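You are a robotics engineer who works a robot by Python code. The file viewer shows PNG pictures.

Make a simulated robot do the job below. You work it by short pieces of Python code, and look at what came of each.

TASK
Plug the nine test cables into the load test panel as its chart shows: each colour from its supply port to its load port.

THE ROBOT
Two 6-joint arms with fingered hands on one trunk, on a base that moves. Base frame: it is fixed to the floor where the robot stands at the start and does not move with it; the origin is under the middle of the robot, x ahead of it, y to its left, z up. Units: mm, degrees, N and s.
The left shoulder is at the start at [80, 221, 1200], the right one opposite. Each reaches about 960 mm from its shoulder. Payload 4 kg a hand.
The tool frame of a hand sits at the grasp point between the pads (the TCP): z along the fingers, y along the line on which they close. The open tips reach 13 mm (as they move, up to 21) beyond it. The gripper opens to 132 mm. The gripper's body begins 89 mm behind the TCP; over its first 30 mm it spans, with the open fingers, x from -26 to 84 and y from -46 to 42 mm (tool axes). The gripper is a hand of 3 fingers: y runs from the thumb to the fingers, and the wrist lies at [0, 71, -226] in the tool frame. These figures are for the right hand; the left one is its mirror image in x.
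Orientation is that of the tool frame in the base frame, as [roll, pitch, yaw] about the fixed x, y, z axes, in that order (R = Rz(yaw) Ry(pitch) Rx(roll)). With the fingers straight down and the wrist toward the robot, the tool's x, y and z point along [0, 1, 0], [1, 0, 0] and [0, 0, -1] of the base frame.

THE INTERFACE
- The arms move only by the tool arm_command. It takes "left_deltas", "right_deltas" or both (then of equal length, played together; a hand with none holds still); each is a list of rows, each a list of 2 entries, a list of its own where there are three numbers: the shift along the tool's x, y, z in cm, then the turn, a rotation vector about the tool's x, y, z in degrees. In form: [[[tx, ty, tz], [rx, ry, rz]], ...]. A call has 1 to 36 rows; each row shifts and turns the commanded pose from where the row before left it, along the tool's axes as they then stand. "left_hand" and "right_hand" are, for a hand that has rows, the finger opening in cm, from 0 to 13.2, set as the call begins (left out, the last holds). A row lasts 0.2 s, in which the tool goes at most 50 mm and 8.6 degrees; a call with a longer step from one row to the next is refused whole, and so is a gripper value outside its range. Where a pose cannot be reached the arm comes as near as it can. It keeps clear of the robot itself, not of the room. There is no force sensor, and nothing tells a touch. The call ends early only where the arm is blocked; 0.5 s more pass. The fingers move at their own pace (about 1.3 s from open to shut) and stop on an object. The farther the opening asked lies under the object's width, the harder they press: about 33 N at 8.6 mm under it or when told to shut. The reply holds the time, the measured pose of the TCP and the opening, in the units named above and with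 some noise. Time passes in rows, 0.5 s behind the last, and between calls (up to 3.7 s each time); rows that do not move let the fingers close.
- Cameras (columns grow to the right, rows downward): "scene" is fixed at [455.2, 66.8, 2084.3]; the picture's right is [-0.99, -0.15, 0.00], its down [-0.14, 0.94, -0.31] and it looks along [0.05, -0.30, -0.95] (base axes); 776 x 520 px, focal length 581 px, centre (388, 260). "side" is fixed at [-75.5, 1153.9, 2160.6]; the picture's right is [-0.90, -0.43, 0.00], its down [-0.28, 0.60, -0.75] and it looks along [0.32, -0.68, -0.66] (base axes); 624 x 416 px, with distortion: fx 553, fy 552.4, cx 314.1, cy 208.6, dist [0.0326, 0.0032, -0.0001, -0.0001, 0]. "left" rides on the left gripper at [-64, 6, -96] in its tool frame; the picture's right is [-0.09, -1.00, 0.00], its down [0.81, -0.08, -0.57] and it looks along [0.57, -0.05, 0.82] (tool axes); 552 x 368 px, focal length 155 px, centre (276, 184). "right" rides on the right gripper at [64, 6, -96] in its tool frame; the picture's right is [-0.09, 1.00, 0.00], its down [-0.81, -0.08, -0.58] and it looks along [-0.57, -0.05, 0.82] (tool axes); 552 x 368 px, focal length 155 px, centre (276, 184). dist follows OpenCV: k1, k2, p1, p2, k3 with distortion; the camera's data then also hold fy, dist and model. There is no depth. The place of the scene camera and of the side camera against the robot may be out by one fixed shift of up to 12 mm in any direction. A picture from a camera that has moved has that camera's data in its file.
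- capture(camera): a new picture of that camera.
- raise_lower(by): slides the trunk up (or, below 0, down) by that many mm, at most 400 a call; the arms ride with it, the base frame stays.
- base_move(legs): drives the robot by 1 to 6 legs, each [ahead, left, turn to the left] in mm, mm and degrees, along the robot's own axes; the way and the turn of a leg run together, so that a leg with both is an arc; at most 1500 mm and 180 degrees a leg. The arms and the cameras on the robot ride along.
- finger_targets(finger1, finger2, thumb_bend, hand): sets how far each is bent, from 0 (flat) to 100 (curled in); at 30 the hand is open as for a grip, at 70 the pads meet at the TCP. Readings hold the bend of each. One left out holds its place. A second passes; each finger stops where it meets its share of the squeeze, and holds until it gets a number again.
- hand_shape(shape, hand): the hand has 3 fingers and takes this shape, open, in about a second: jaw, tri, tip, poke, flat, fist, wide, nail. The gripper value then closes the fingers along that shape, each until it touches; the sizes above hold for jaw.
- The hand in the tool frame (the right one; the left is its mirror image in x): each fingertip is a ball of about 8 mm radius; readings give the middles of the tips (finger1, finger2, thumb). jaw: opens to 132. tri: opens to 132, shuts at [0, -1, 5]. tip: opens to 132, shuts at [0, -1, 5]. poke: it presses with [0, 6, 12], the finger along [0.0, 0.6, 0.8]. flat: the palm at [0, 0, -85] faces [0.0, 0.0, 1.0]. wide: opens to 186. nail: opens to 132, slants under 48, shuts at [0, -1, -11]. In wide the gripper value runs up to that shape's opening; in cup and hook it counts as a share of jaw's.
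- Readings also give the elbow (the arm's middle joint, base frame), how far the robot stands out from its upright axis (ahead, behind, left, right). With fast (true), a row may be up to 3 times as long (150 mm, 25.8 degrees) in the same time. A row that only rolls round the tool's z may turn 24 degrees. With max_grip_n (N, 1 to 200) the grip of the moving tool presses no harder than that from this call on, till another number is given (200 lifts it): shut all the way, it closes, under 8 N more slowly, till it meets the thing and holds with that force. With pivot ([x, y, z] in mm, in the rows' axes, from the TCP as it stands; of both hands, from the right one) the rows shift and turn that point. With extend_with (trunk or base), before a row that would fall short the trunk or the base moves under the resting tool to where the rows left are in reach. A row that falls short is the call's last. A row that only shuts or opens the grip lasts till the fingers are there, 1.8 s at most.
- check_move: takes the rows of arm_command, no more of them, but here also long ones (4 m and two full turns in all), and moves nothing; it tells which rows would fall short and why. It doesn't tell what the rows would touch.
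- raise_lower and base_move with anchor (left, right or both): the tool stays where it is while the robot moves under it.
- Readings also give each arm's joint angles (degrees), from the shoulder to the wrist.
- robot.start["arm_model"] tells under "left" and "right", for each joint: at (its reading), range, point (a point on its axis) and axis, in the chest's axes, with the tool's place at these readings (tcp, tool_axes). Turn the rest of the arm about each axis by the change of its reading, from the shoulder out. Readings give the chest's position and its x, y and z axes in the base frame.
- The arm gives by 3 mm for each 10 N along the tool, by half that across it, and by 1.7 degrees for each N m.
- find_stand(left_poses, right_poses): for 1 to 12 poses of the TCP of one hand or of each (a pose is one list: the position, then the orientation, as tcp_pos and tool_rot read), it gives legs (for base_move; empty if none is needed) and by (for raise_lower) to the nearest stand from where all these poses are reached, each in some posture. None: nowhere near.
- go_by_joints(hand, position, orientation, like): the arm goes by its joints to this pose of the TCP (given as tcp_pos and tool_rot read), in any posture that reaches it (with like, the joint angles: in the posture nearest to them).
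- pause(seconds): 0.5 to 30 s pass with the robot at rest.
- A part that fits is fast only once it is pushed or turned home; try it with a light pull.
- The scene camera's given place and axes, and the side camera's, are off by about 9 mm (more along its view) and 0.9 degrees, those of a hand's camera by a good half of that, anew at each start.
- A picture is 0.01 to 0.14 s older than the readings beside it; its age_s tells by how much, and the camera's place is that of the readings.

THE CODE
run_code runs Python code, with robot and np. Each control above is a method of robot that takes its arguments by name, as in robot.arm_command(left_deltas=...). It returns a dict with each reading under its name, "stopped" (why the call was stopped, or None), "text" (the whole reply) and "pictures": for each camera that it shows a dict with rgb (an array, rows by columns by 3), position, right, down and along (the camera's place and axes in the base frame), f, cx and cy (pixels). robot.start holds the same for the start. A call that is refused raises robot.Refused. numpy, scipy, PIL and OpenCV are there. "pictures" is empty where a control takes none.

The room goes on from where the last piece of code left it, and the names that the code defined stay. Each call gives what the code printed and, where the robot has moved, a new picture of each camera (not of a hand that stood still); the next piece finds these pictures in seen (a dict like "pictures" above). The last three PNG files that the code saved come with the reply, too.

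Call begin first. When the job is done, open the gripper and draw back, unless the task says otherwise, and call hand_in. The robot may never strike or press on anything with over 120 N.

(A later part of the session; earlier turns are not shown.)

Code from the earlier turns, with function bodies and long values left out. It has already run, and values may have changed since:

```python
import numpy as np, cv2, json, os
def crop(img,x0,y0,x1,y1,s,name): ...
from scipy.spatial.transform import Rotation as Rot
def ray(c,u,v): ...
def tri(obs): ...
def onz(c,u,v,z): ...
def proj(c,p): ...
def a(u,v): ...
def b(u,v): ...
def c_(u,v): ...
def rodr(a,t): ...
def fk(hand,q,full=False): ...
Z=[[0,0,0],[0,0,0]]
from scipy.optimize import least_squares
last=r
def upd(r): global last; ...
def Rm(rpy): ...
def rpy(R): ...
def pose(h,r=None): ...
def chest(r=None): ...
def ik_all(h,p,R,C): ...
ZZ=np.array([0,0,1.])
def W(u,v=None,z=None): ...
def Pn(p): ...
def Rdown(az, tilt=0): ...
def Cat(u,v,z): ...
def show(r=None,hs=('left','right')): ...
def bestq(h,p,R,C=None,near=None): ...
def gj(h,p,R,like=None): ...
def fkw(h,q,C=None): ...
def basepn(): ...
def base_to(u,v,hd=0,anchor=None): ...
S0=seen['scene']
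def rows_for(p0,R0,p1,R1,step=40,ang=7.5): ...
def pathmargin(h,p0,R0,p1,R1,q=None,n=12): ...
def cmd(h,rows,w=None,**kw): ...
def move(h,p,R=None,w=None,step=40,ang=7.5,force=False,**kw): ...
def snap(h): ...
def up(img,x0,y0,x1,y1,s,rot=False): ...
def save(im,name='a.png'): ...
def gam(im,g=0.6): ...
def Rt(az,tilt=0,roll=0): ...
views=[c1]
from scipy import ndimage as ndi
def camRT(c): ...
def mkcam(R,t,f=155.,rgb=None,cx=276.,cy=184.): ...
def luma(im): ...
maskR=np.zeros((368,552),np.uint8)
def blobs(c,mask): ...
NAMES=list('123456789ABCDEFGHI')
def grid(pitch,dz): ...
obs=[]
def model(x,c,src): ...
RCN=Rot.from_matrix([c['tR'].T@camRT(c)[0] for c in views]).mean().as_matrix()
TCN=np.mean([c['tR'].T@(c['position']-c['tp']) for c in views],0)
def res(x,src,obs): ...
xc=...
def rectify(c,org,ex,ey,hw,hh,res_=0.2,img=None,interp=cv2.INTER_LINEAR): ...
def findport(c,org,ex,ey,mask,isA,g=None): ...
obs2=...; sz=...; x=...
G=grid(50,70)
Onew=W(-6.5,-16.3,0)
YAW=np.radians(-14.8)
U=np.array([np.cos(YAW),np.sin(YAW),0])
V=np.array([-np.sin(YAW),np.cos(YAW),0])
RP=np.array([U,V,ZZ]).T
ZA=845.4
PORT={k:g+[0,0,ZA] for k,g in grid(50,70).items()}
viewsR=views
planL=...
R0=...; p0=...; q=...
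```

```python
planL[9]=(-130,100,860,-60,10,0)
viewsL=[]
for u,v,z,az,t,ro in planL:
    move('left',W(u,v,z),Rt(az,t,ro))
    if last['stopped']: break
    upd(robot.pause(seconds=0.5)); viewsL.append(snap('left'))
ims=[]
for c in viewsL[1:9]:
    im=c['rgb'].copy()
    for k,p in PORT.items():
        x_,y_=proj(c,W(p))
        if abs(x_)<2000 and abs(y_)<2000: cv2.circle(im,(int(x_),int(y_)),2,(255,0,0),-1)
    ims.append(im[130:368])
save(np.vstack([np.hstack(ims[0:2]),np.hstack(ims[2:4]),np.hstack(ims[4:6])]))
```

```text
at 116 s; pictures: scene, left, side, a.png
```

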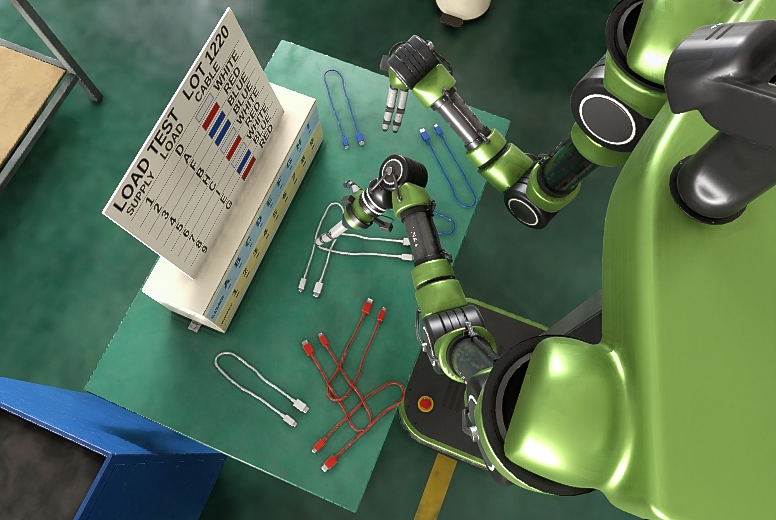

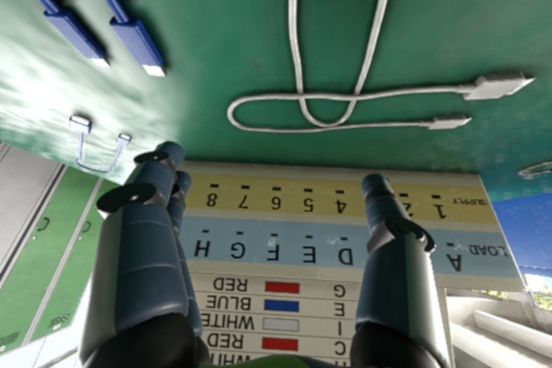

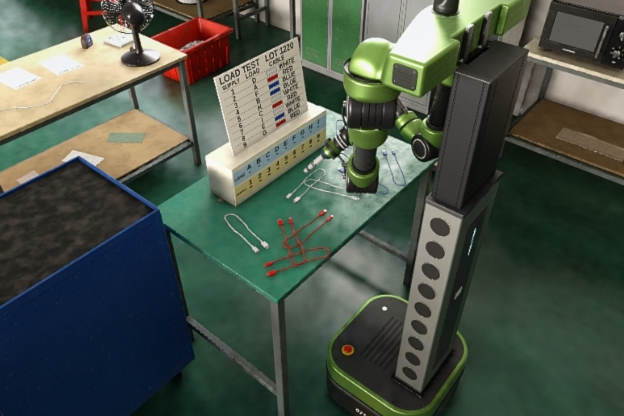

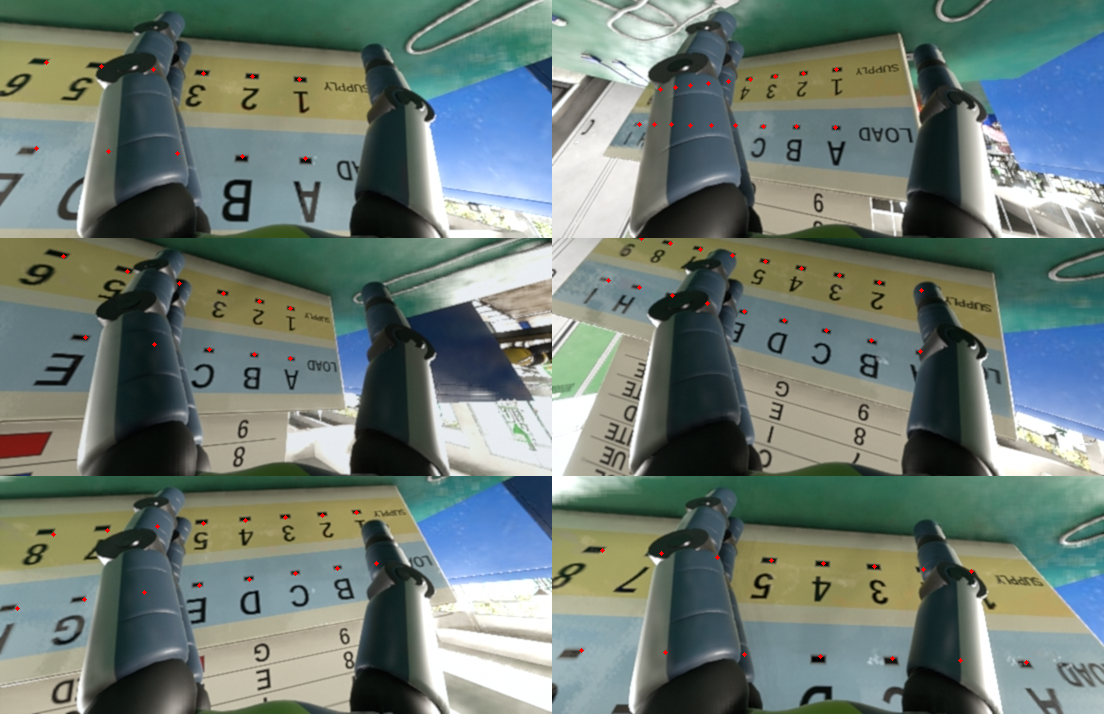

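```python
maskL=np.zeros((368,552),np.uint8)
cv2.fillPoly(maskL,[np.array([(130,150),(160,136),(187,142),(186,167),(196,172),(188,230),(208,330),(210,355),(350,350),(356,300),(366,230),(358,175),(385,168),(410,215),(440,235),(436,260),(455,368),(72,368),(100,225),(92,195),(128,178)])],1)
MASK={'right':maskR,'left':maskL}
NOM={}
for h,vs in [('right',viewsR),('left',viewsL)]:
    NOM[h]=(Rot.from_matrix([c['tR'].T@camRT(c)[0] for c in vs]).mean().as_matrix(), np.mean([c['tR'].T@(c['position']-c['tp']) for c in vs],0))
print(NOM)
NOM['right']=(NOM['right'][0],np.array([63.,6.5,-96.5])); NOM['left']=(NOM['left'][0],np.array([-63.,6.5,-96.5]))
def toolpose(c):
    # fuse TCP reading and camera place
    R,t=camRT(c); Rn,tn=NOM[c['hand']]; R2=R@Rn.T; p2=t-R2@tn
    Rf=Rot.from_matrix([R2,c['tR']]).mean().as_matrix()
    return 0.55*c['tp']+0.45*p2, Rf
MOUNT={'right':(NOM['right'][0]@Rot.from_rotvec(np.radians([-.3,-.5,-.1])).as_matrix(),NOM['right'][1]+NOM['right'][0]@[2.6,-2.6,-8.5]),'left':(NOM['left'][0].copy(),NOM['left'][1].copy())}
def calcam(c,M=None):
    p,R=toolpose(c); Rc,tc=(M or MOUNT)[c['hand']]
    d=mkcam(R@Rc,p+R@tc,rgb=c['rgb']); d['hand']=c['hand']; d['tp']=p; d['tR']=R; return d
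allv=viewsR+viewsL
def unpack(y):
    M={h:(NOM[h][0]@Rot.from_rotvec(np.radians(y[4+6*i+3:4+6*i+6])).as_matrix(),NOM[h][1]+y[4+6*i:4+6*i+3]) for i,h in enumerate(['right','left'])}
    return W(y[0],y[1],y[2]),RP@rodr([0,0,1],np.radians(y[3])),M
y=np.zeros(16); y[4:7]=MOUNT['right'][1]-NOM['right'][1]; y[7:10]=[-.3,-.5,-.1]
for rep in range(3):
    Op,Rp,M=unpack(y); OB=[]
    for i,c in enumerate(allv):
        cc=calcam(c,M); g=luma(c['rgb']).astype(np.float32); ks=[];uv=[]
        for k in NAMES:
            f=findport(cc,Op+Rp@PORT[k],-Rp[:,1],-Rp[:,2],MASK[c['hand']],k.isdigit(),g)
            if f: ks.append(PORT[k]); uv.append(f[0])
        OB.append((np.array(ks),np.array(uv)))
    TP=[toolpose(c) for c in allv]
    def rs(yy):
        Op,Rp,M=unpack(yy[:16]); out=[]
        for i,c in enumerate(allv):
            e=yy[16+6*i:22+6*i]; out.append(e/[.45,.45,.45,.07,.07,.07])
            if len(OB[i][0])==0: continue
            p,R=TP[i]; R=R@Rot.from_rotvec(np.radians(e[3:])).as_matrix(); p=p+e[:3]; Rc,tc=M[c['hand']]
            out.append(((proj(mkcam(R@Rc,p+R@tc),Op+OB[i][0]@Rp.T)-OB[i][1])/0.12).ravel())
        return np.concatenate(out)
    s=least_squares(rs,np.r_[y,np.zeros(6*len(allv))],loss='soft_l1',f_scale=2,max_nfev=25); y=s.x[:16]
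    print([len(o[0]) for o in OB]); print(y,np.std(s.fun))
cov=np.linalg.inv(s.jac.T@s.jac); print(np.sqrt(np.diag(cov))[:16]); print(s.x[16:].reshape(-1,6).std(0))
```

```text
{'right': (array([[-0.09, -0.81, -0.57],
       [ 1.  , -0.08, -0.05],
       [-0.  , -0.58,  0.82]]), array([ 62.83,   6.7 , -96.53])), 'left': (array([[-0.09,  0.81,  0.57],
       [-1.  , -0.08, -0.05],
       [-0.  , -0.58,  0.82]]), array([-63.25,   5.17, -96.37]))}
[9, 4, 8, 10, 9, 11, 8, 11, 12, 10, 12, 8, 12, 7, 7, 5, 6, 6, 7, 11, 8, 6, 10, 11, 13, 9, 12]
[ 0.1  -0.57 -0.54 -0.01  6.46  2.76 -4.85 -0.21 -0.51 -0.16  0.94  1.01  3.26 -0.5   0.56 -0.28] 0.6428413651690212
[9, 4, 8, 10, 9, 11, 8, 11, 11, 10, 12, 7, 12, 7, 7, 5, 6, 6, 8, 11, 9, 6, 11, 11, 13, 10, 12]
[ 0.1  -0.58 -0.56 -0.01  6.47  2.77 -4.81 -0.21 -0.51 -0.16  0.96  1.01  3.25 -0.49  0.55 -0.28] 0.6380600524238207
[9, 4, 8, 10, 9, 11, 8, 11, 11, 10, 12, 7, 12, 7, 7, 5, 6, 6, 8, 11, 9, 6, 11, 11, 13, 10, 12]
[ 0.1  -0.58 -0.56 -0.01  6.47  2.77 -4.81 -0.21 -0.51 -0.16  0.96  1.01  3.25 -0.49  0.55 -0.28] 0.6380121135571636
[0.33 0.36 0.67 0.05 0.4  0.37 0.65 0.03 0.04 0.03 0.41 0.37 0.64 0.04 0.05 0.03]
[0.29 0.4  0.37 0.04 0.03 0.04]
at 116 s; pictures: none, as the robot has not moved
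```

```python
Op,Rp,MOUNT=unpack(y); O=np.array([Op[0],Op[1],0]); ZA+=y[2]; RP=Rp; U,V=RP[:,0],RP[:,1]; YAW=np.arctan2(U[1],U[0])
PORT={k:g+[0,0,ZA] for k,g in grid(50,70).items()}
print(O,np.degrees(YAW),ZA,MOUNT)
def shot(h): return calcam(snap(h))
move('left',W(-170,100,950),Rdown(-10,15)); move('left',W(-200,380,980),Rdown(-20,5))
# rough plug places from the scene picture
CAB={'b1':((346.5,141.5),(360.3,138)),'b2':((376,185),(369,197.5)),'b3':((438.5,130.5),(425,136)),'w1':((302.5,284),(317.8,288)),'w2':((407,257),(408.5,241.5)),'w3':((289.5,420),(300.5,405.5)),
'r1':((381.7,315),(367.7,306)),'r2':((323.5,340.5),(308,348.5)),'r3':((319.5,444.5),(330.5,462))}
for k,(pc,pa) in CAB.items(): print(k,'C',Pn(onz(S0,*pc,805)),'A',Pn(onz(S0,*pa,805)))
for k,(u,v) in {'1':(237.5,294.5),'9':(314.2,145.8)}.items(): print(k,Pn(onz(S0,u,v,ZA)))
```

```text
[ 771.74 -408.86    0.  ] -14.809263654959489 844.844262513723 {'right': (array([[-0.09, -0.81, -0.57],
       [ 1.  , -0.07, -0.06],
       [ 0.01, -0.58,  0.82]]), array([  69.47,    9.27, -101.31])), 'left': (array([[-0.1 ,  0.81,  0.58],
       [-0.99, -0.08, -0.06],
       [-0.01, -0.58,  0.81]]), array([-62.04,   7.51, -93.25]))}
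b1 C [ -47.97 -243.1   805.  ] A [ -75.37 -265.53  805.  ]
b2 C [-162.47 -163.78  805.  ] A [-160.24 -127.05  805.  ]
b3 C [-245.82 -361.83  805.  ] A [-220.75 -334.2   805.  ]
w1 C [-107.76  129.59  805.  ] A [-143.9   124.32  805.  ]
w2 C [-301.86  -24.58  805.  ] A [-290.35  -61.15  805.  ]
w3 C [-213.29  410.37  805.  ] A [-221.65  374.17  805.  ]
r1 C [-302.6  124.3  805. ] A [-265.35  117.79  805.  ]
r2 C [-207.16  228.06  805.  ] A [-183.33  257.63  805.  ]
r3 C [-293.1   430.03  805.  ] A [-328.99  452.36  805.  ]
1 [  3.13 215.43 844.84]
9 [   6.4  -182.64  844.84]
at 120 s; pictures: scene, left, side
```

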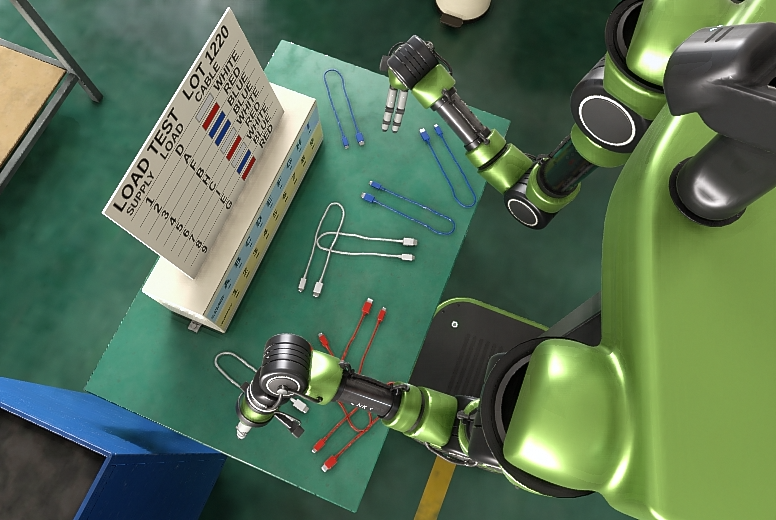

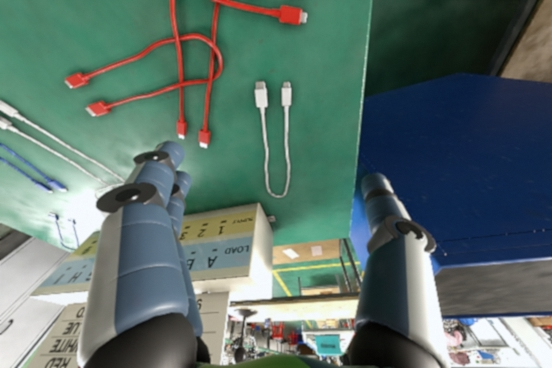

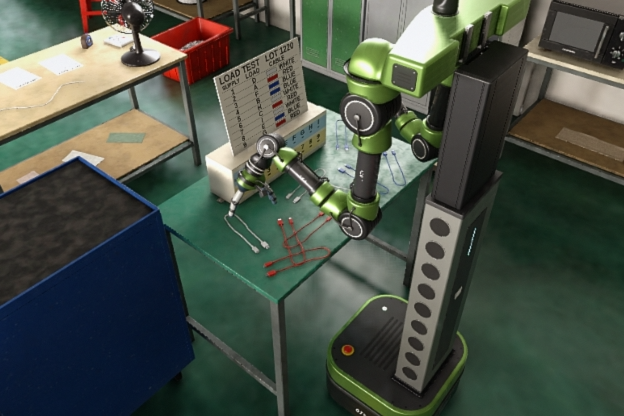

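```python
pv=[]
for (u,v,z,az,t) in [(-105,-168,822,180,0),(-165,-150,825,180,0),(-200,-150,830,180,-15),(-150,-125,825,245,0)]:
    move('right',W(u,v,z+15),Rdown(az,t)); move('right',W(u,v,z),Rdown(az,t)); pv.append(shot('right'))
ims=[rectify(c,W(-165,-162,808),-V,-U,40,40,0.16,interp=cv2.INTER_CUBIC)[0] for c in pv]
save(np.vstack([np.hstack(ims[:2]),np.hstack(ims[2:])]))
```

```text
at 131 s; pictures: scene, right, side, a.png
```

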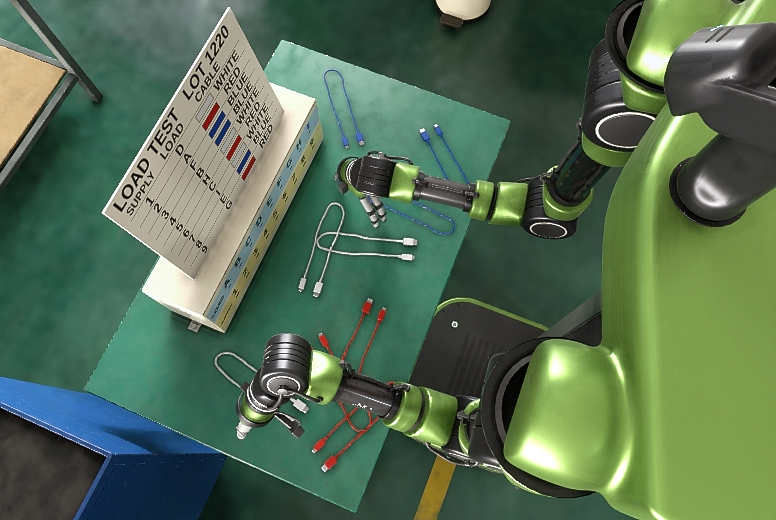

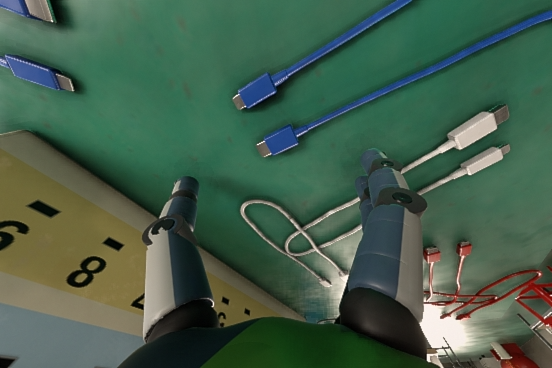

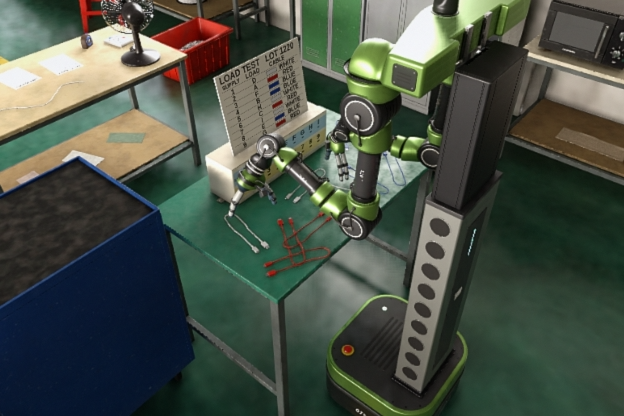

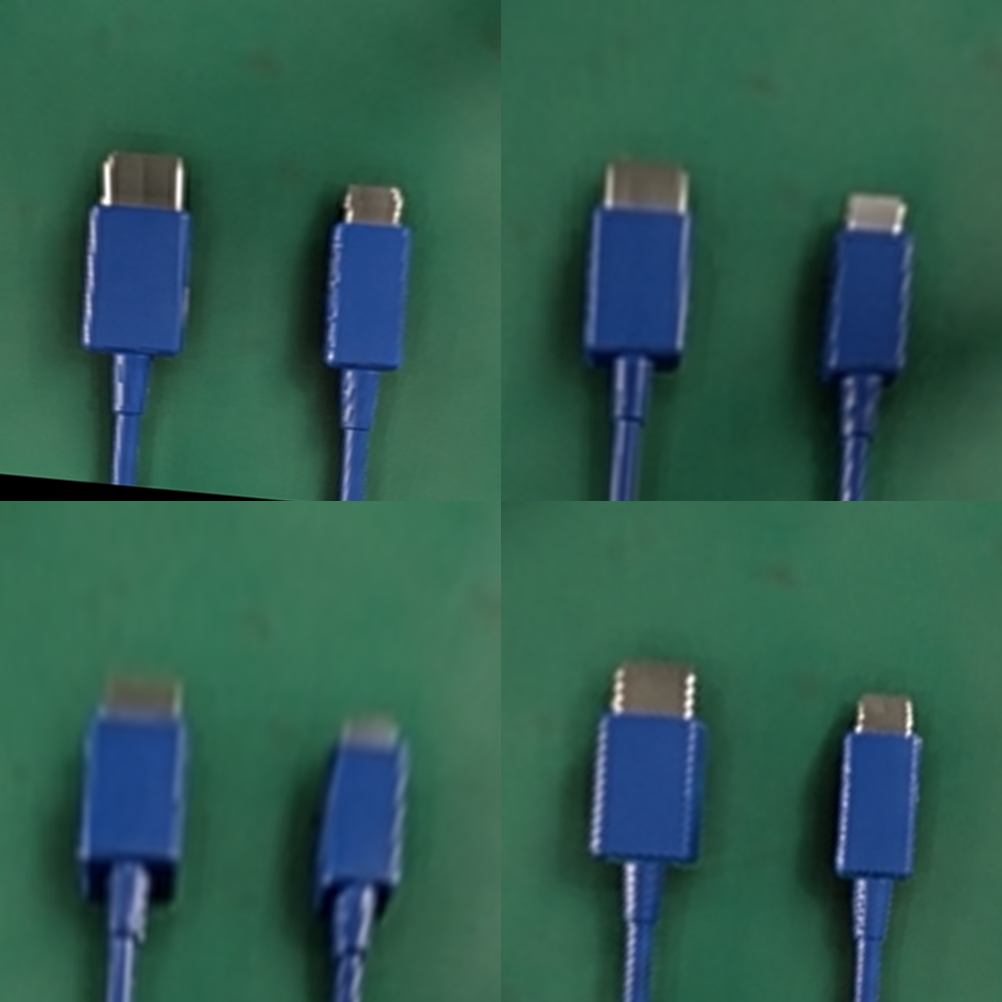

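```python
ZT=800.
def hand_spheres(h,w=132):
    s=1 if h=='right' else -1; L=[]; g=w/2+8
    kn=max(g-5,42)
    for x,sy in [(12,1),(-12,1),(0,-1)]:
        for t,r in [(0,9),(0.5,11),(1,15)]:
            L.append((x,sy*(g+(kn-g)*t),5-35*t,r))
        for t in (0.33,0.66,1): L.append((x,sy*(kn+(30-kn)*t),-30-55*t,16))
    L+=[(0,y_,z_,30) for y_ in(-16,16) for z_ in(-105,-130)]
    L+=[(s*67,8,-103,24),(s*45,6,-125,20),(0,15,-160,45),(0,40,-190,45),(0,71,-226,58)]
    return np.array(L,float)
def arm_spheres(h,p,R,q,w=132,C=None):
    S_=hand_spheres(h,w); P_=p+S_[:,:3]@R.T; r=list(S_[:,3]); C=chest() if C is None else C
    _,pts=fk(h,q,True); J=[C[:3,:3]@a+C[:3,3] for a,_ in pts]
    ex=[J[4]+(J[3]-J[4])*t for t in(.25,.5,.75,1)]+[J[2],(J[2]+J[3])/2]+[J[2]+(J[1]-J[2])*t for t in(.25,.5,.75)]
    return np.vstack([P_,ex]),np.array(r+[45,42,50,55,65,58,55,50,55])
def boxd(P_,lo,hi):
    d=np.maximum(np.maximum(lo-P_,P_-hi),0); return np.linalg.norm(d,axis=1)
def clearance(P_,r):
    Q=Pn(P_)
    return dict(table=(boxd(Q,np.array([-420,-470,0]),np.array([230,540,ZT]))-r).min(),
      panel=min((boxd(Q,np.array([0,-250,0]),np.array([145,305,972]))-r).min(),(boxd(Q,np.array([45,-200,0]),np.array([115,235,1280]))-r).min()))
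def armgap(A,B): return (np.linalg.norm(A[0][:,None]-B[0][None],axis=2)-A[1][:,None]-B[1][None]).min()
def cur_spheres(h): return arm_spheres(h,*pose(h),np.array(last[h+'_joint angles']),last[h+'_grip_width'])
def pathcheck(h,p0,R0,p1,R1,w=None,other=None,q=None,n=8):
    other=other or cur_spheres('left' if h=='right' else 'right'); w=last[h+'_grip_width'] if w is None else w
    rv=Rot.from_matrix(R0.T@R1).as_rotvec(); out=dict(joint=999,table=999,panel=999,arm=999); pa,Ra=p0,R0
    for s in np.linspace(0,1,n+1)[1:]:
        p=p0+(p1-p0)*s; R=R0@Rot.from_rotvec(rv*s).as_matrix(); mg,q=pathmargin(h,pa,Ra,p,R,q,n=2); pa,Ra=p,R
        A=arm_spheres(h,p,R,q,w); c=clearance(*A); c['joint']=mg; c['arm']=armgap(A,other)
        for k in out: out[k]=min(out[k],round(float(c[k])))
    return out,q
def look_pose(h,campos,target,uv=(276,184),spin=0):
    # tool pose that puts the camera at campos with target at pixel uv; spin about the line of sight (0: picture's down is world up)
    Rc,tc=MOUNT[h]; d=np.array([(uv[0]-276)/155,(uv[1]-184)/155,1]); d/=np.linalg.norm(d)
    e=np.array([0,1.,0]); e-=d*(e@d); e/=np.linalg.norm(e)
    a=target-campos; a/=np.linalg.norm(a); b=ZZ-a*(a@ZZ); b/=np.linalg.norm(b); b=rodr(a,np.radians(spin))@b
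    Rw=np.array([a,b,np.cross(a,b)]).T@np.array([d,e,np.cross(d,e)]); R=Rw@Rc.T
    return campos-R@tc,R
upd(robot.hand_shape(shape='nail',hand='right'))
move('right',W(-190,-50,900),Rdown(215),w=26); move('right',W(-190,60,900),Rdown(215))
tg=W(-190,60,912)
for az in (120,135):
  for el in (0,10):
    for sp in (-30,0,30):
        d=RP@np.array([np.cos(np.radians(az))*np.cos(np.radians(el)),np.sin(np.radians(az))*np.cos(np.radians(el)),np.sin(np.radians(el))])
        p,R=look_pose('left',tg+d*170,tg,(276,200),sp); print(az,el,sp,Pn(p),*pathcheck('left',*pose('left'),p,R))
```

```text
120 0 -30 [-225.39  107.41  898.68] {'joint': 21, 'table': 55, 'panel': 156, 'arm': 25} [  -6.29  -17.64    0.    110.08   23.25  -54.   -127.29]
120 0 0 [-218.82  111.21  897.  ] {'joint': 19, 'table': 70, 'panel': 142, 'arm': 30} [ -17.97  -25.9     0.    113.01   -6.01  -24.78 -116.1 ]
120 0 30 [-212.4   114.91  899.33] {'joint': 19, 'table': 39, 'panel': 141, 'arm': 27} [ -31.15  -28.87    0.    105.88 -108.93  -23.09  -31.04]
120 10 -30 [-226.1   108.64  909.09] {'joint': 21, 'table': 64, 'panel': 159, 'arm': 19} [ -11.04  -14.94    0.    114.27   10.44  -65.34 -118.61]
120 10 0 [-219.68  112.69  907.43] {'joint': 20, 'table': 83, 'panel': 142, 'arm': 27} [ -22.38  -23.4     0.    117.83  -15.03  -40.21 -113.3 ]
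120 10 30 [-213.05  116.05  909.72] {'joint': 19, 'table': 52, 'panel': 139, 'arm': 22} [-33.67 -28.29   0.   112.34 -77.15 -25.65 -70.41]
135 0 -30 [-236.46   96.64  898.68] {'joint': 20, 'table': 55, 'panel': 170, 'arm': 20} [-16.6  -24.08   0.   114.68   1.88 -46.5  -95.52]
135 0 0 [-231.09  102.    897.  ] {'joint': 19, 'table': 70, 'panel': 162, 'arm': 21} [-35.41 -27.64   0.   114.05 -50.93 -41.28 -62.  ]
135 0 30 [-225.85  107.25  899.33] {'joint': 19, 'table': 39, 'panel': 157, 'arm': 23} [-51.44 -26.09   0.   104.26 -92.04 -56.9  -42.37]
135 10 -30 [-237.46   97.64  909.09] {'joint': 21, 'table': 64, 'panel': 173, 'arm': 17} [-19.84 -20.25   0.   118.4   -4.78 -62.97 -92.53]
135 10 0 [-232.3   103.21  907.43] {'joint': 19, 'table': 83, 'panel': 163, 'arm': 22} [-36.62 -24.27   0.   118.4  -41.79 -54.37 -78.03]
135 10 30 [-226.77  108.17  909.72] {'joint': 19, 'table': 52, 'panel': 156, 'arm': 19} [-51.01 -25.08   0.   110.39 -80.05 -57.52 -62.74]
at 135 s; pictures: scene, right, side
```

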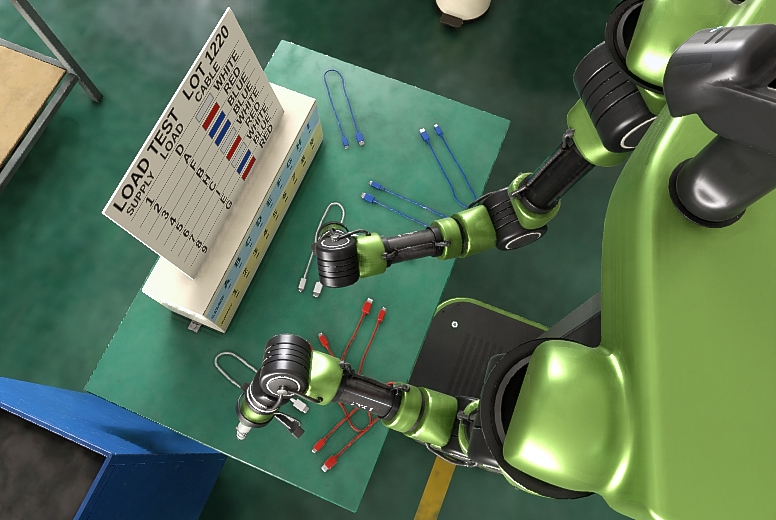

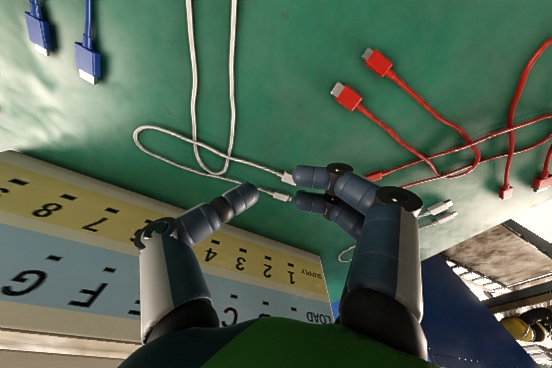

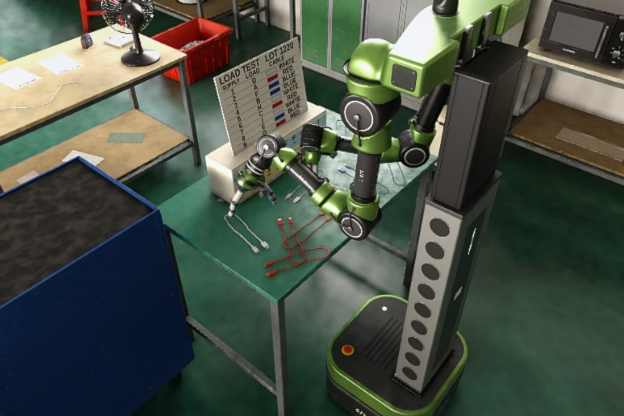

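```python
def dirv(az,el=0): return RP@np.array([np.cos(np.radians(az))*np.cos(np.radians(el)),np.sin(np.radians(az))*np.cos(np.radians(el)),np.sin(np.radians(el))])
def safemove(h,p,R,w=None,mint=8,minp=5,mina=8,**kw):
    o,q=pathcheck(h,*pose(h),p,R,w=w)
    if o['joint']<1 or o['table']<mint or o['panel']<minp or o['arm']<mina: raise RuntimeError(f'{h} path {o} {q}')
    return move(h,p,R,w=w,**kw)
def gridim(c,org,ex,ey,hw,hh,res_=0.2,step=10):
    im=rectify(c,org,ex,ey,hw,hh,res_,interp=cv2.INTER_CUBIC)[0]; im=np.ascontiguousarray(gam(im,0.75).astype(np.uint8))
    for gx in np.arange(-(hw//step)*step,hw+.1,step):
        for gy in np.arange(-(hh//step)*step,hh+.1,step):
            cv2.circle(im,(int(round((gx+hw)/res_)),int(round((gy+hh)/res_))),3 if gx==0 and gy==0 else 1,(255,255,0),-1)
    return im
p,R=look_pose('left',tg+dirv(125)*170,tg,(276,200),0); safemove('left',p,R)
ims=[]
cl=shot('left'); cr=shot('right'); ims.append(gridim(cl,cr['tp']+cr['tR']@[0,20,-30],cr['tR'][:,0],cr['tR'][:,2],50,50))
upd(robot.hand_shape(shape='jaw',hand='right')) if False else None
cmd('right',[Z],w=16); 
move('left',p+dirv(125)*70,R); upd(robot.hand_shape(shape='jaw',hand='right')); cmd('right',[Z],w=16); move('left',p,R)
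cl=shot('left'); cr=shot('right'); ims.append(gridim(cl,cr['tp']+cr['tR']@[0,20,-30],cr['tR'][:,0],cr['tR'][:,2],50,50))
save(np.hstack(ims))
```

```text
at 143 s; pictures: scene, right, left, side, a.png
```

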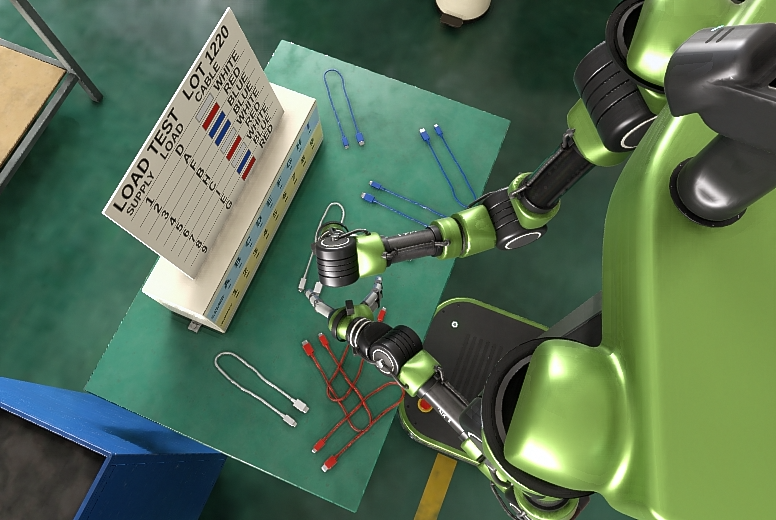

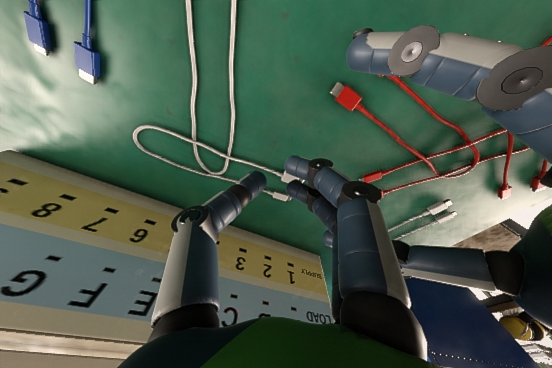

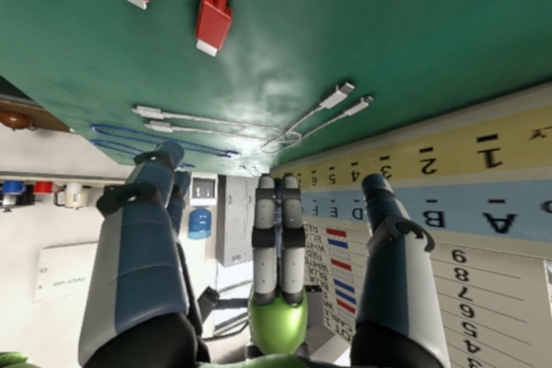

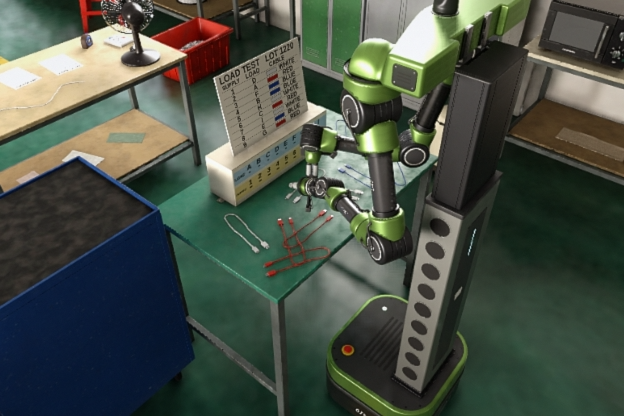

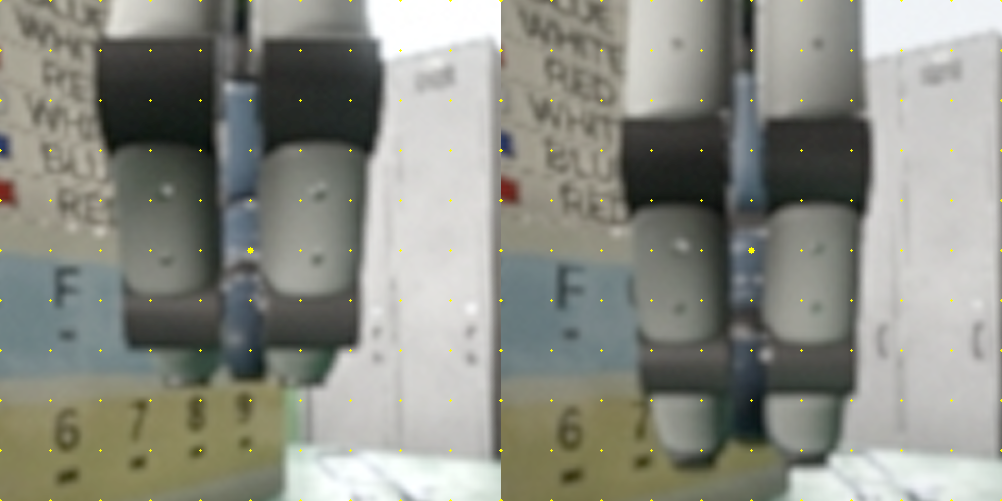

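```python
pL,RL=pose('left')
move('left',pL+dirv(125)*25,RL)
move('right',W(-150,30,930),Rdown(215),w=16)
ims=[]
move('left',W(-275,135,900),RL)
for sh in ['jaw','nail']:
    upd(robot.hand_shape(shape=sh,hand='left')); cmd('left',[Z],w=18)
    cr=shot('right'); cl=shot('left'); print(last['left_fingertips'])
    ims.append(gridim(cr,cl['tp']+cl['tR']@[-6,0,-15],cl['tR'][:,1],cl['tR'][:,2],50,35))
print(cl['tR'].T@(cr['position']-cl['tp']))
save(np.hstack(ims))
```

```text
[[-12.2, 15.1, 5.1], [11.3, 15.0, 4.3], [-0.6, -15.4, 4.8]]
[[-12.4, 17.2, -11.5], [12.4, 16.8, -11.3], [0.5, -16.0, -12.7]]
[199.16   7.58  24.02]
at 154 s; pictures: scene, right, left, side, a.png
```

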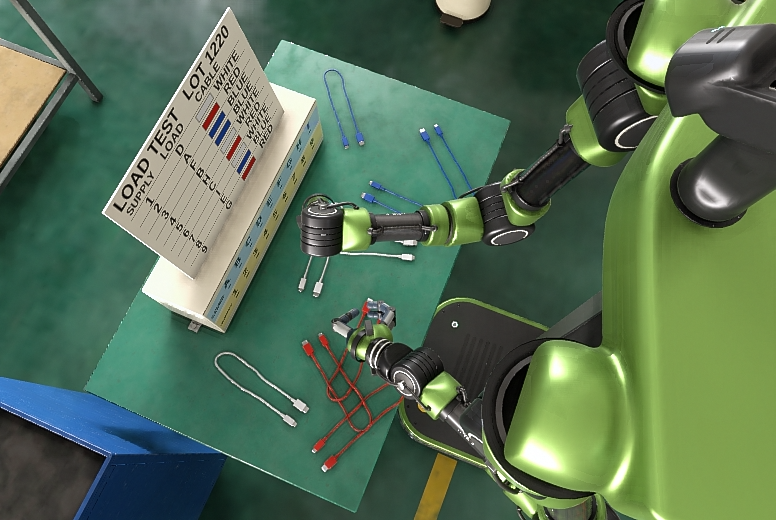

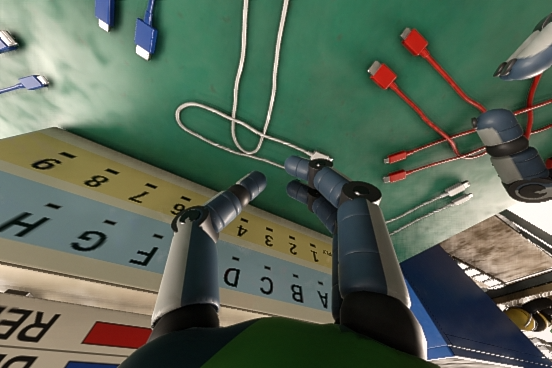

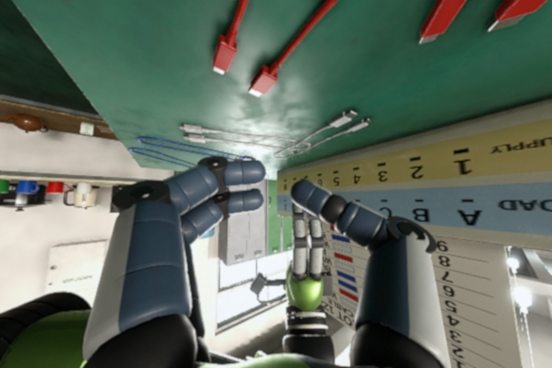

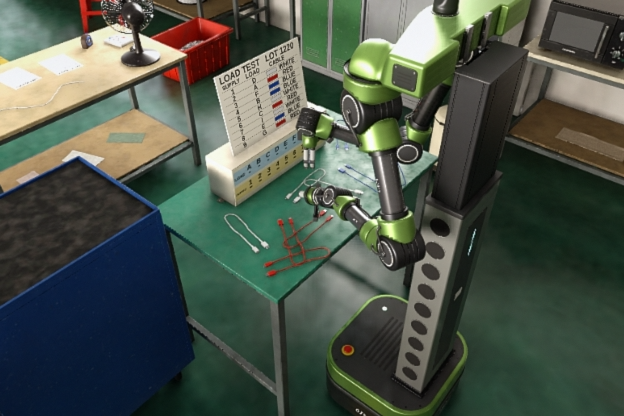

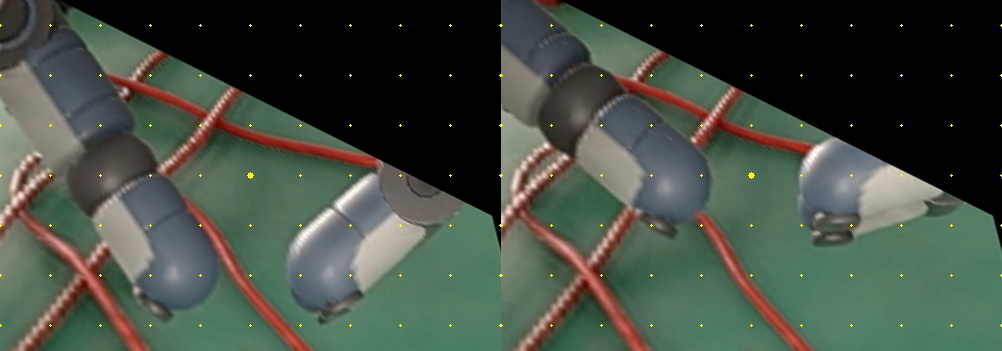

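```python
upd(robot.hand_shape(shape='jaw',hand='left'))
safemove('left',W(-260,330,960),Rdown(-40,20),w=132)
for f1,f2,t in [(0,55,55),(15,60,60),(30,63,63),(45,65,65),(55,67,67),(60,60,60)]:
    r=upd(robot.finger_targets(finger1=f1,finger2=f2,thumb_bend=t,hand='right')); print(f1,f2,t,r['right_bend'],r['right_fingertips'],r['right_grip_width'],r['right_shape'])
print(r['text'])
```

```text
0 55 55 [10.0, 55.0, 55.0] [[11.4, 93.5, -6.6], [-12.5, 32.5, 4.7], [0.0, -33.8, 3.9]] 115.1 fingers
15 60 60 [15.0, 60.0, 60.0] [[12.5, 89.5, -4.4], [-11.9, 25.7, 4.9], [-0.2, -25.9, 4.5]] 101.3 fingers
30 63 63 [30.0, 63.0, 62.0] [[11.9, 74.5, 5.2], [-11.8, 19.8, 5.2], [-0.8, -21.6, 3.8]] 81.0 fingers
45 65 65 [45.0, 65.0, 65.0] [[11.8, 50.1, 4.9], [-13.1, 15.7, 6.3], [-0.1, -16.5, 4.0]] 53.1 fingers
55 67 67 [55.0, 67.0, 66.0] [[12.0, 33.1, 4.5], [-11.9, 13.2, 4.6], [0.8, -13.3, 4.3]] 33.4 fingers
60 60 60 [60.0, 60.0, 60.0] [[11.9, 24.0, 5.2], [-12.3, 24.2, 4.6], [-0.4, -25.1, 3.5]] 35.9 fingers
time: 163.5
left_tcp_pos: [606.6, -24.2, 957.9]
left_tool_rot: [179.9, -19.7, -54.5]
left_grip_width: 132.1
left_shape: jaw
left_bend: [30.0, 30.0, 23.0]
left_fingertips: [[-12.2, 73.7, 6.2], [12.2, 74.6, 5.8], [0.0, -74.8, 4.3]]
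left_joint angles: [8.9, -26.2, 0.0, 135.1, -13.8, -67.1, -131.8]
left_elbow: [167.0, 25.8, 1098.2]
right_tcp_pos: [635.1, -343.5, 929.4]
right_tool_rot: [179.8, 0.0, -159.7]
right_grip_width: 35.9
right_shape: fingers
right_bend: [60.0, 60.0, 60.0]
right_fingertips: [[11.9, 24.0, 5.2], [-12.3, 24.2, 4.6], [-0.4, -25.1, 3.5]]
right_joint angles: [-32.1, 9.8, 0.0, 98.2, -40.9, -102.3, -103.3]
right_elbow: [290.4, -382.7, 1085.5]
trunk travel left (down, up): [-703.0, 137.0]
robot x, y, heading: [167.7, -177.3, -13.7]
stands out: [539.0, 290.0, 341.0, 319.0]
chest position: [169.7, -178.8, 1448.8]
chest axes: [[0.9705, -0.2411, -0.0013], [0.2411, 0.9705, -0.0005], [0.0014, 0.0002, 1.0]]
at 164 s; pictures: scene, right, left, side
```

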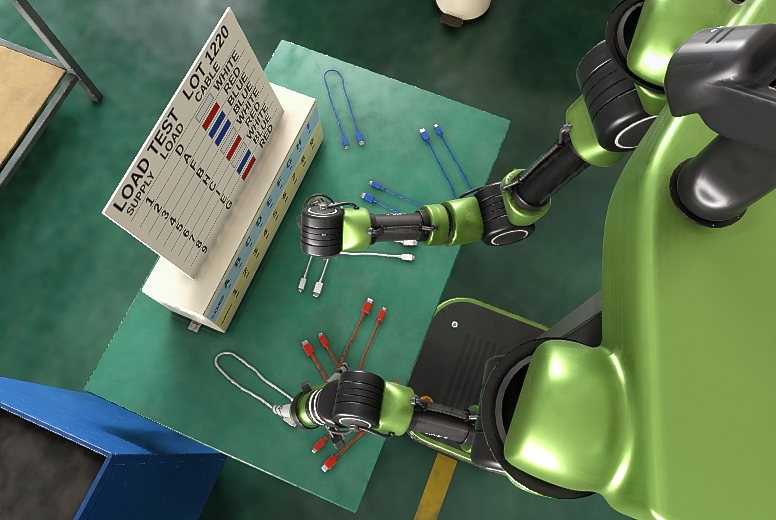

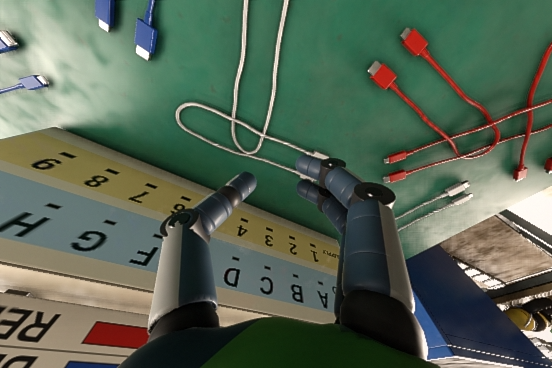

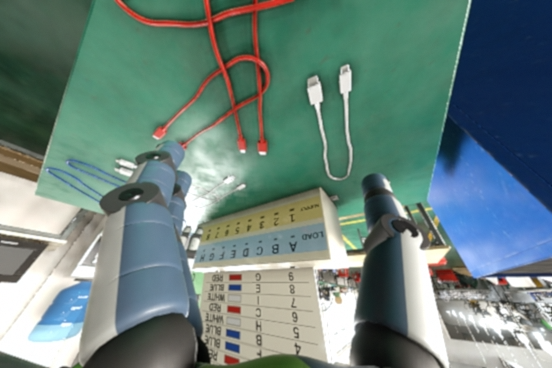

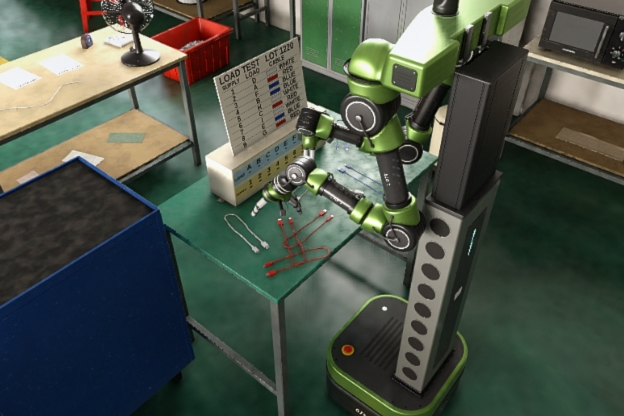

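```python
ims=[]
for f1,f2,t in [(80,45,45),(90,45,45),(100,45,45),(100,60,60),(100,66,66),(0,66,66),(0,66,66)]:
    r=upd(robot.finger_targets(finger1=f1,finger2=f2,thumb_bend=t,hand='right')); print(f1,f2,t,r['right_bend'],r['right_fingertips'],r['right_grip_width'],r['right_shape'])
    ims.append(snap('right')['rgb'][120:340,140:480])
save(np.vstack([np.hstack(ims[:3]),np.hstack([ims[3],ims[4],ims[6]])]))
```

```text
80 45 45 [80.0, 45.0, 45.0] [[12.0, -8.1, -7.3], [-12.0, 48.8, 5.2], [0.2, -50.7, 4.4]] 30.9 fingers
90 45 45 [90.0, 45.0, 45.0] [[11.8, -18.1, -25.9], [-12.0, 48.8, 5.2], [0.2, -50.7, 4.4]] 30.5 fingers
100 45 45 [100.0, 45.0, 45.0] [[12.3, -21.8, -43.8], [-12.0, 48.8, 5.2], [0.2, -50.7, 4.4]] 42.0 fingers
100 60 60 [100.0, 60.0, 60.0] [[12.3, -21.8, -43.8], [-12.1, 25.0, 5.0], [0.9, -26.6, 4.0]] 34.9 fingers
100 66 66 [100.0, 66.0, 66.0] [[12.3, -21.8, -43.8], [-11.7, 15.1, 5.6], [-0.6, -15.2, 4.1]] 34.9 fingers
0 66 66 [54.0, 66.0, 66.0] [[12.0, 36.7, 0.3], [-11.7, 15.1, 5.6], [-0.6, -15.2, 4.1]] 38.8 fingers
0 66 66 [12.0, 66.0, 66.0] [[12.1, 92.9, -5.9], [-11.7, 15.1, 5.6], [-0.6, -15.2, 4.1]] 94.9 fingers
at 171 s; pictures: scene, right, side, a.png
```

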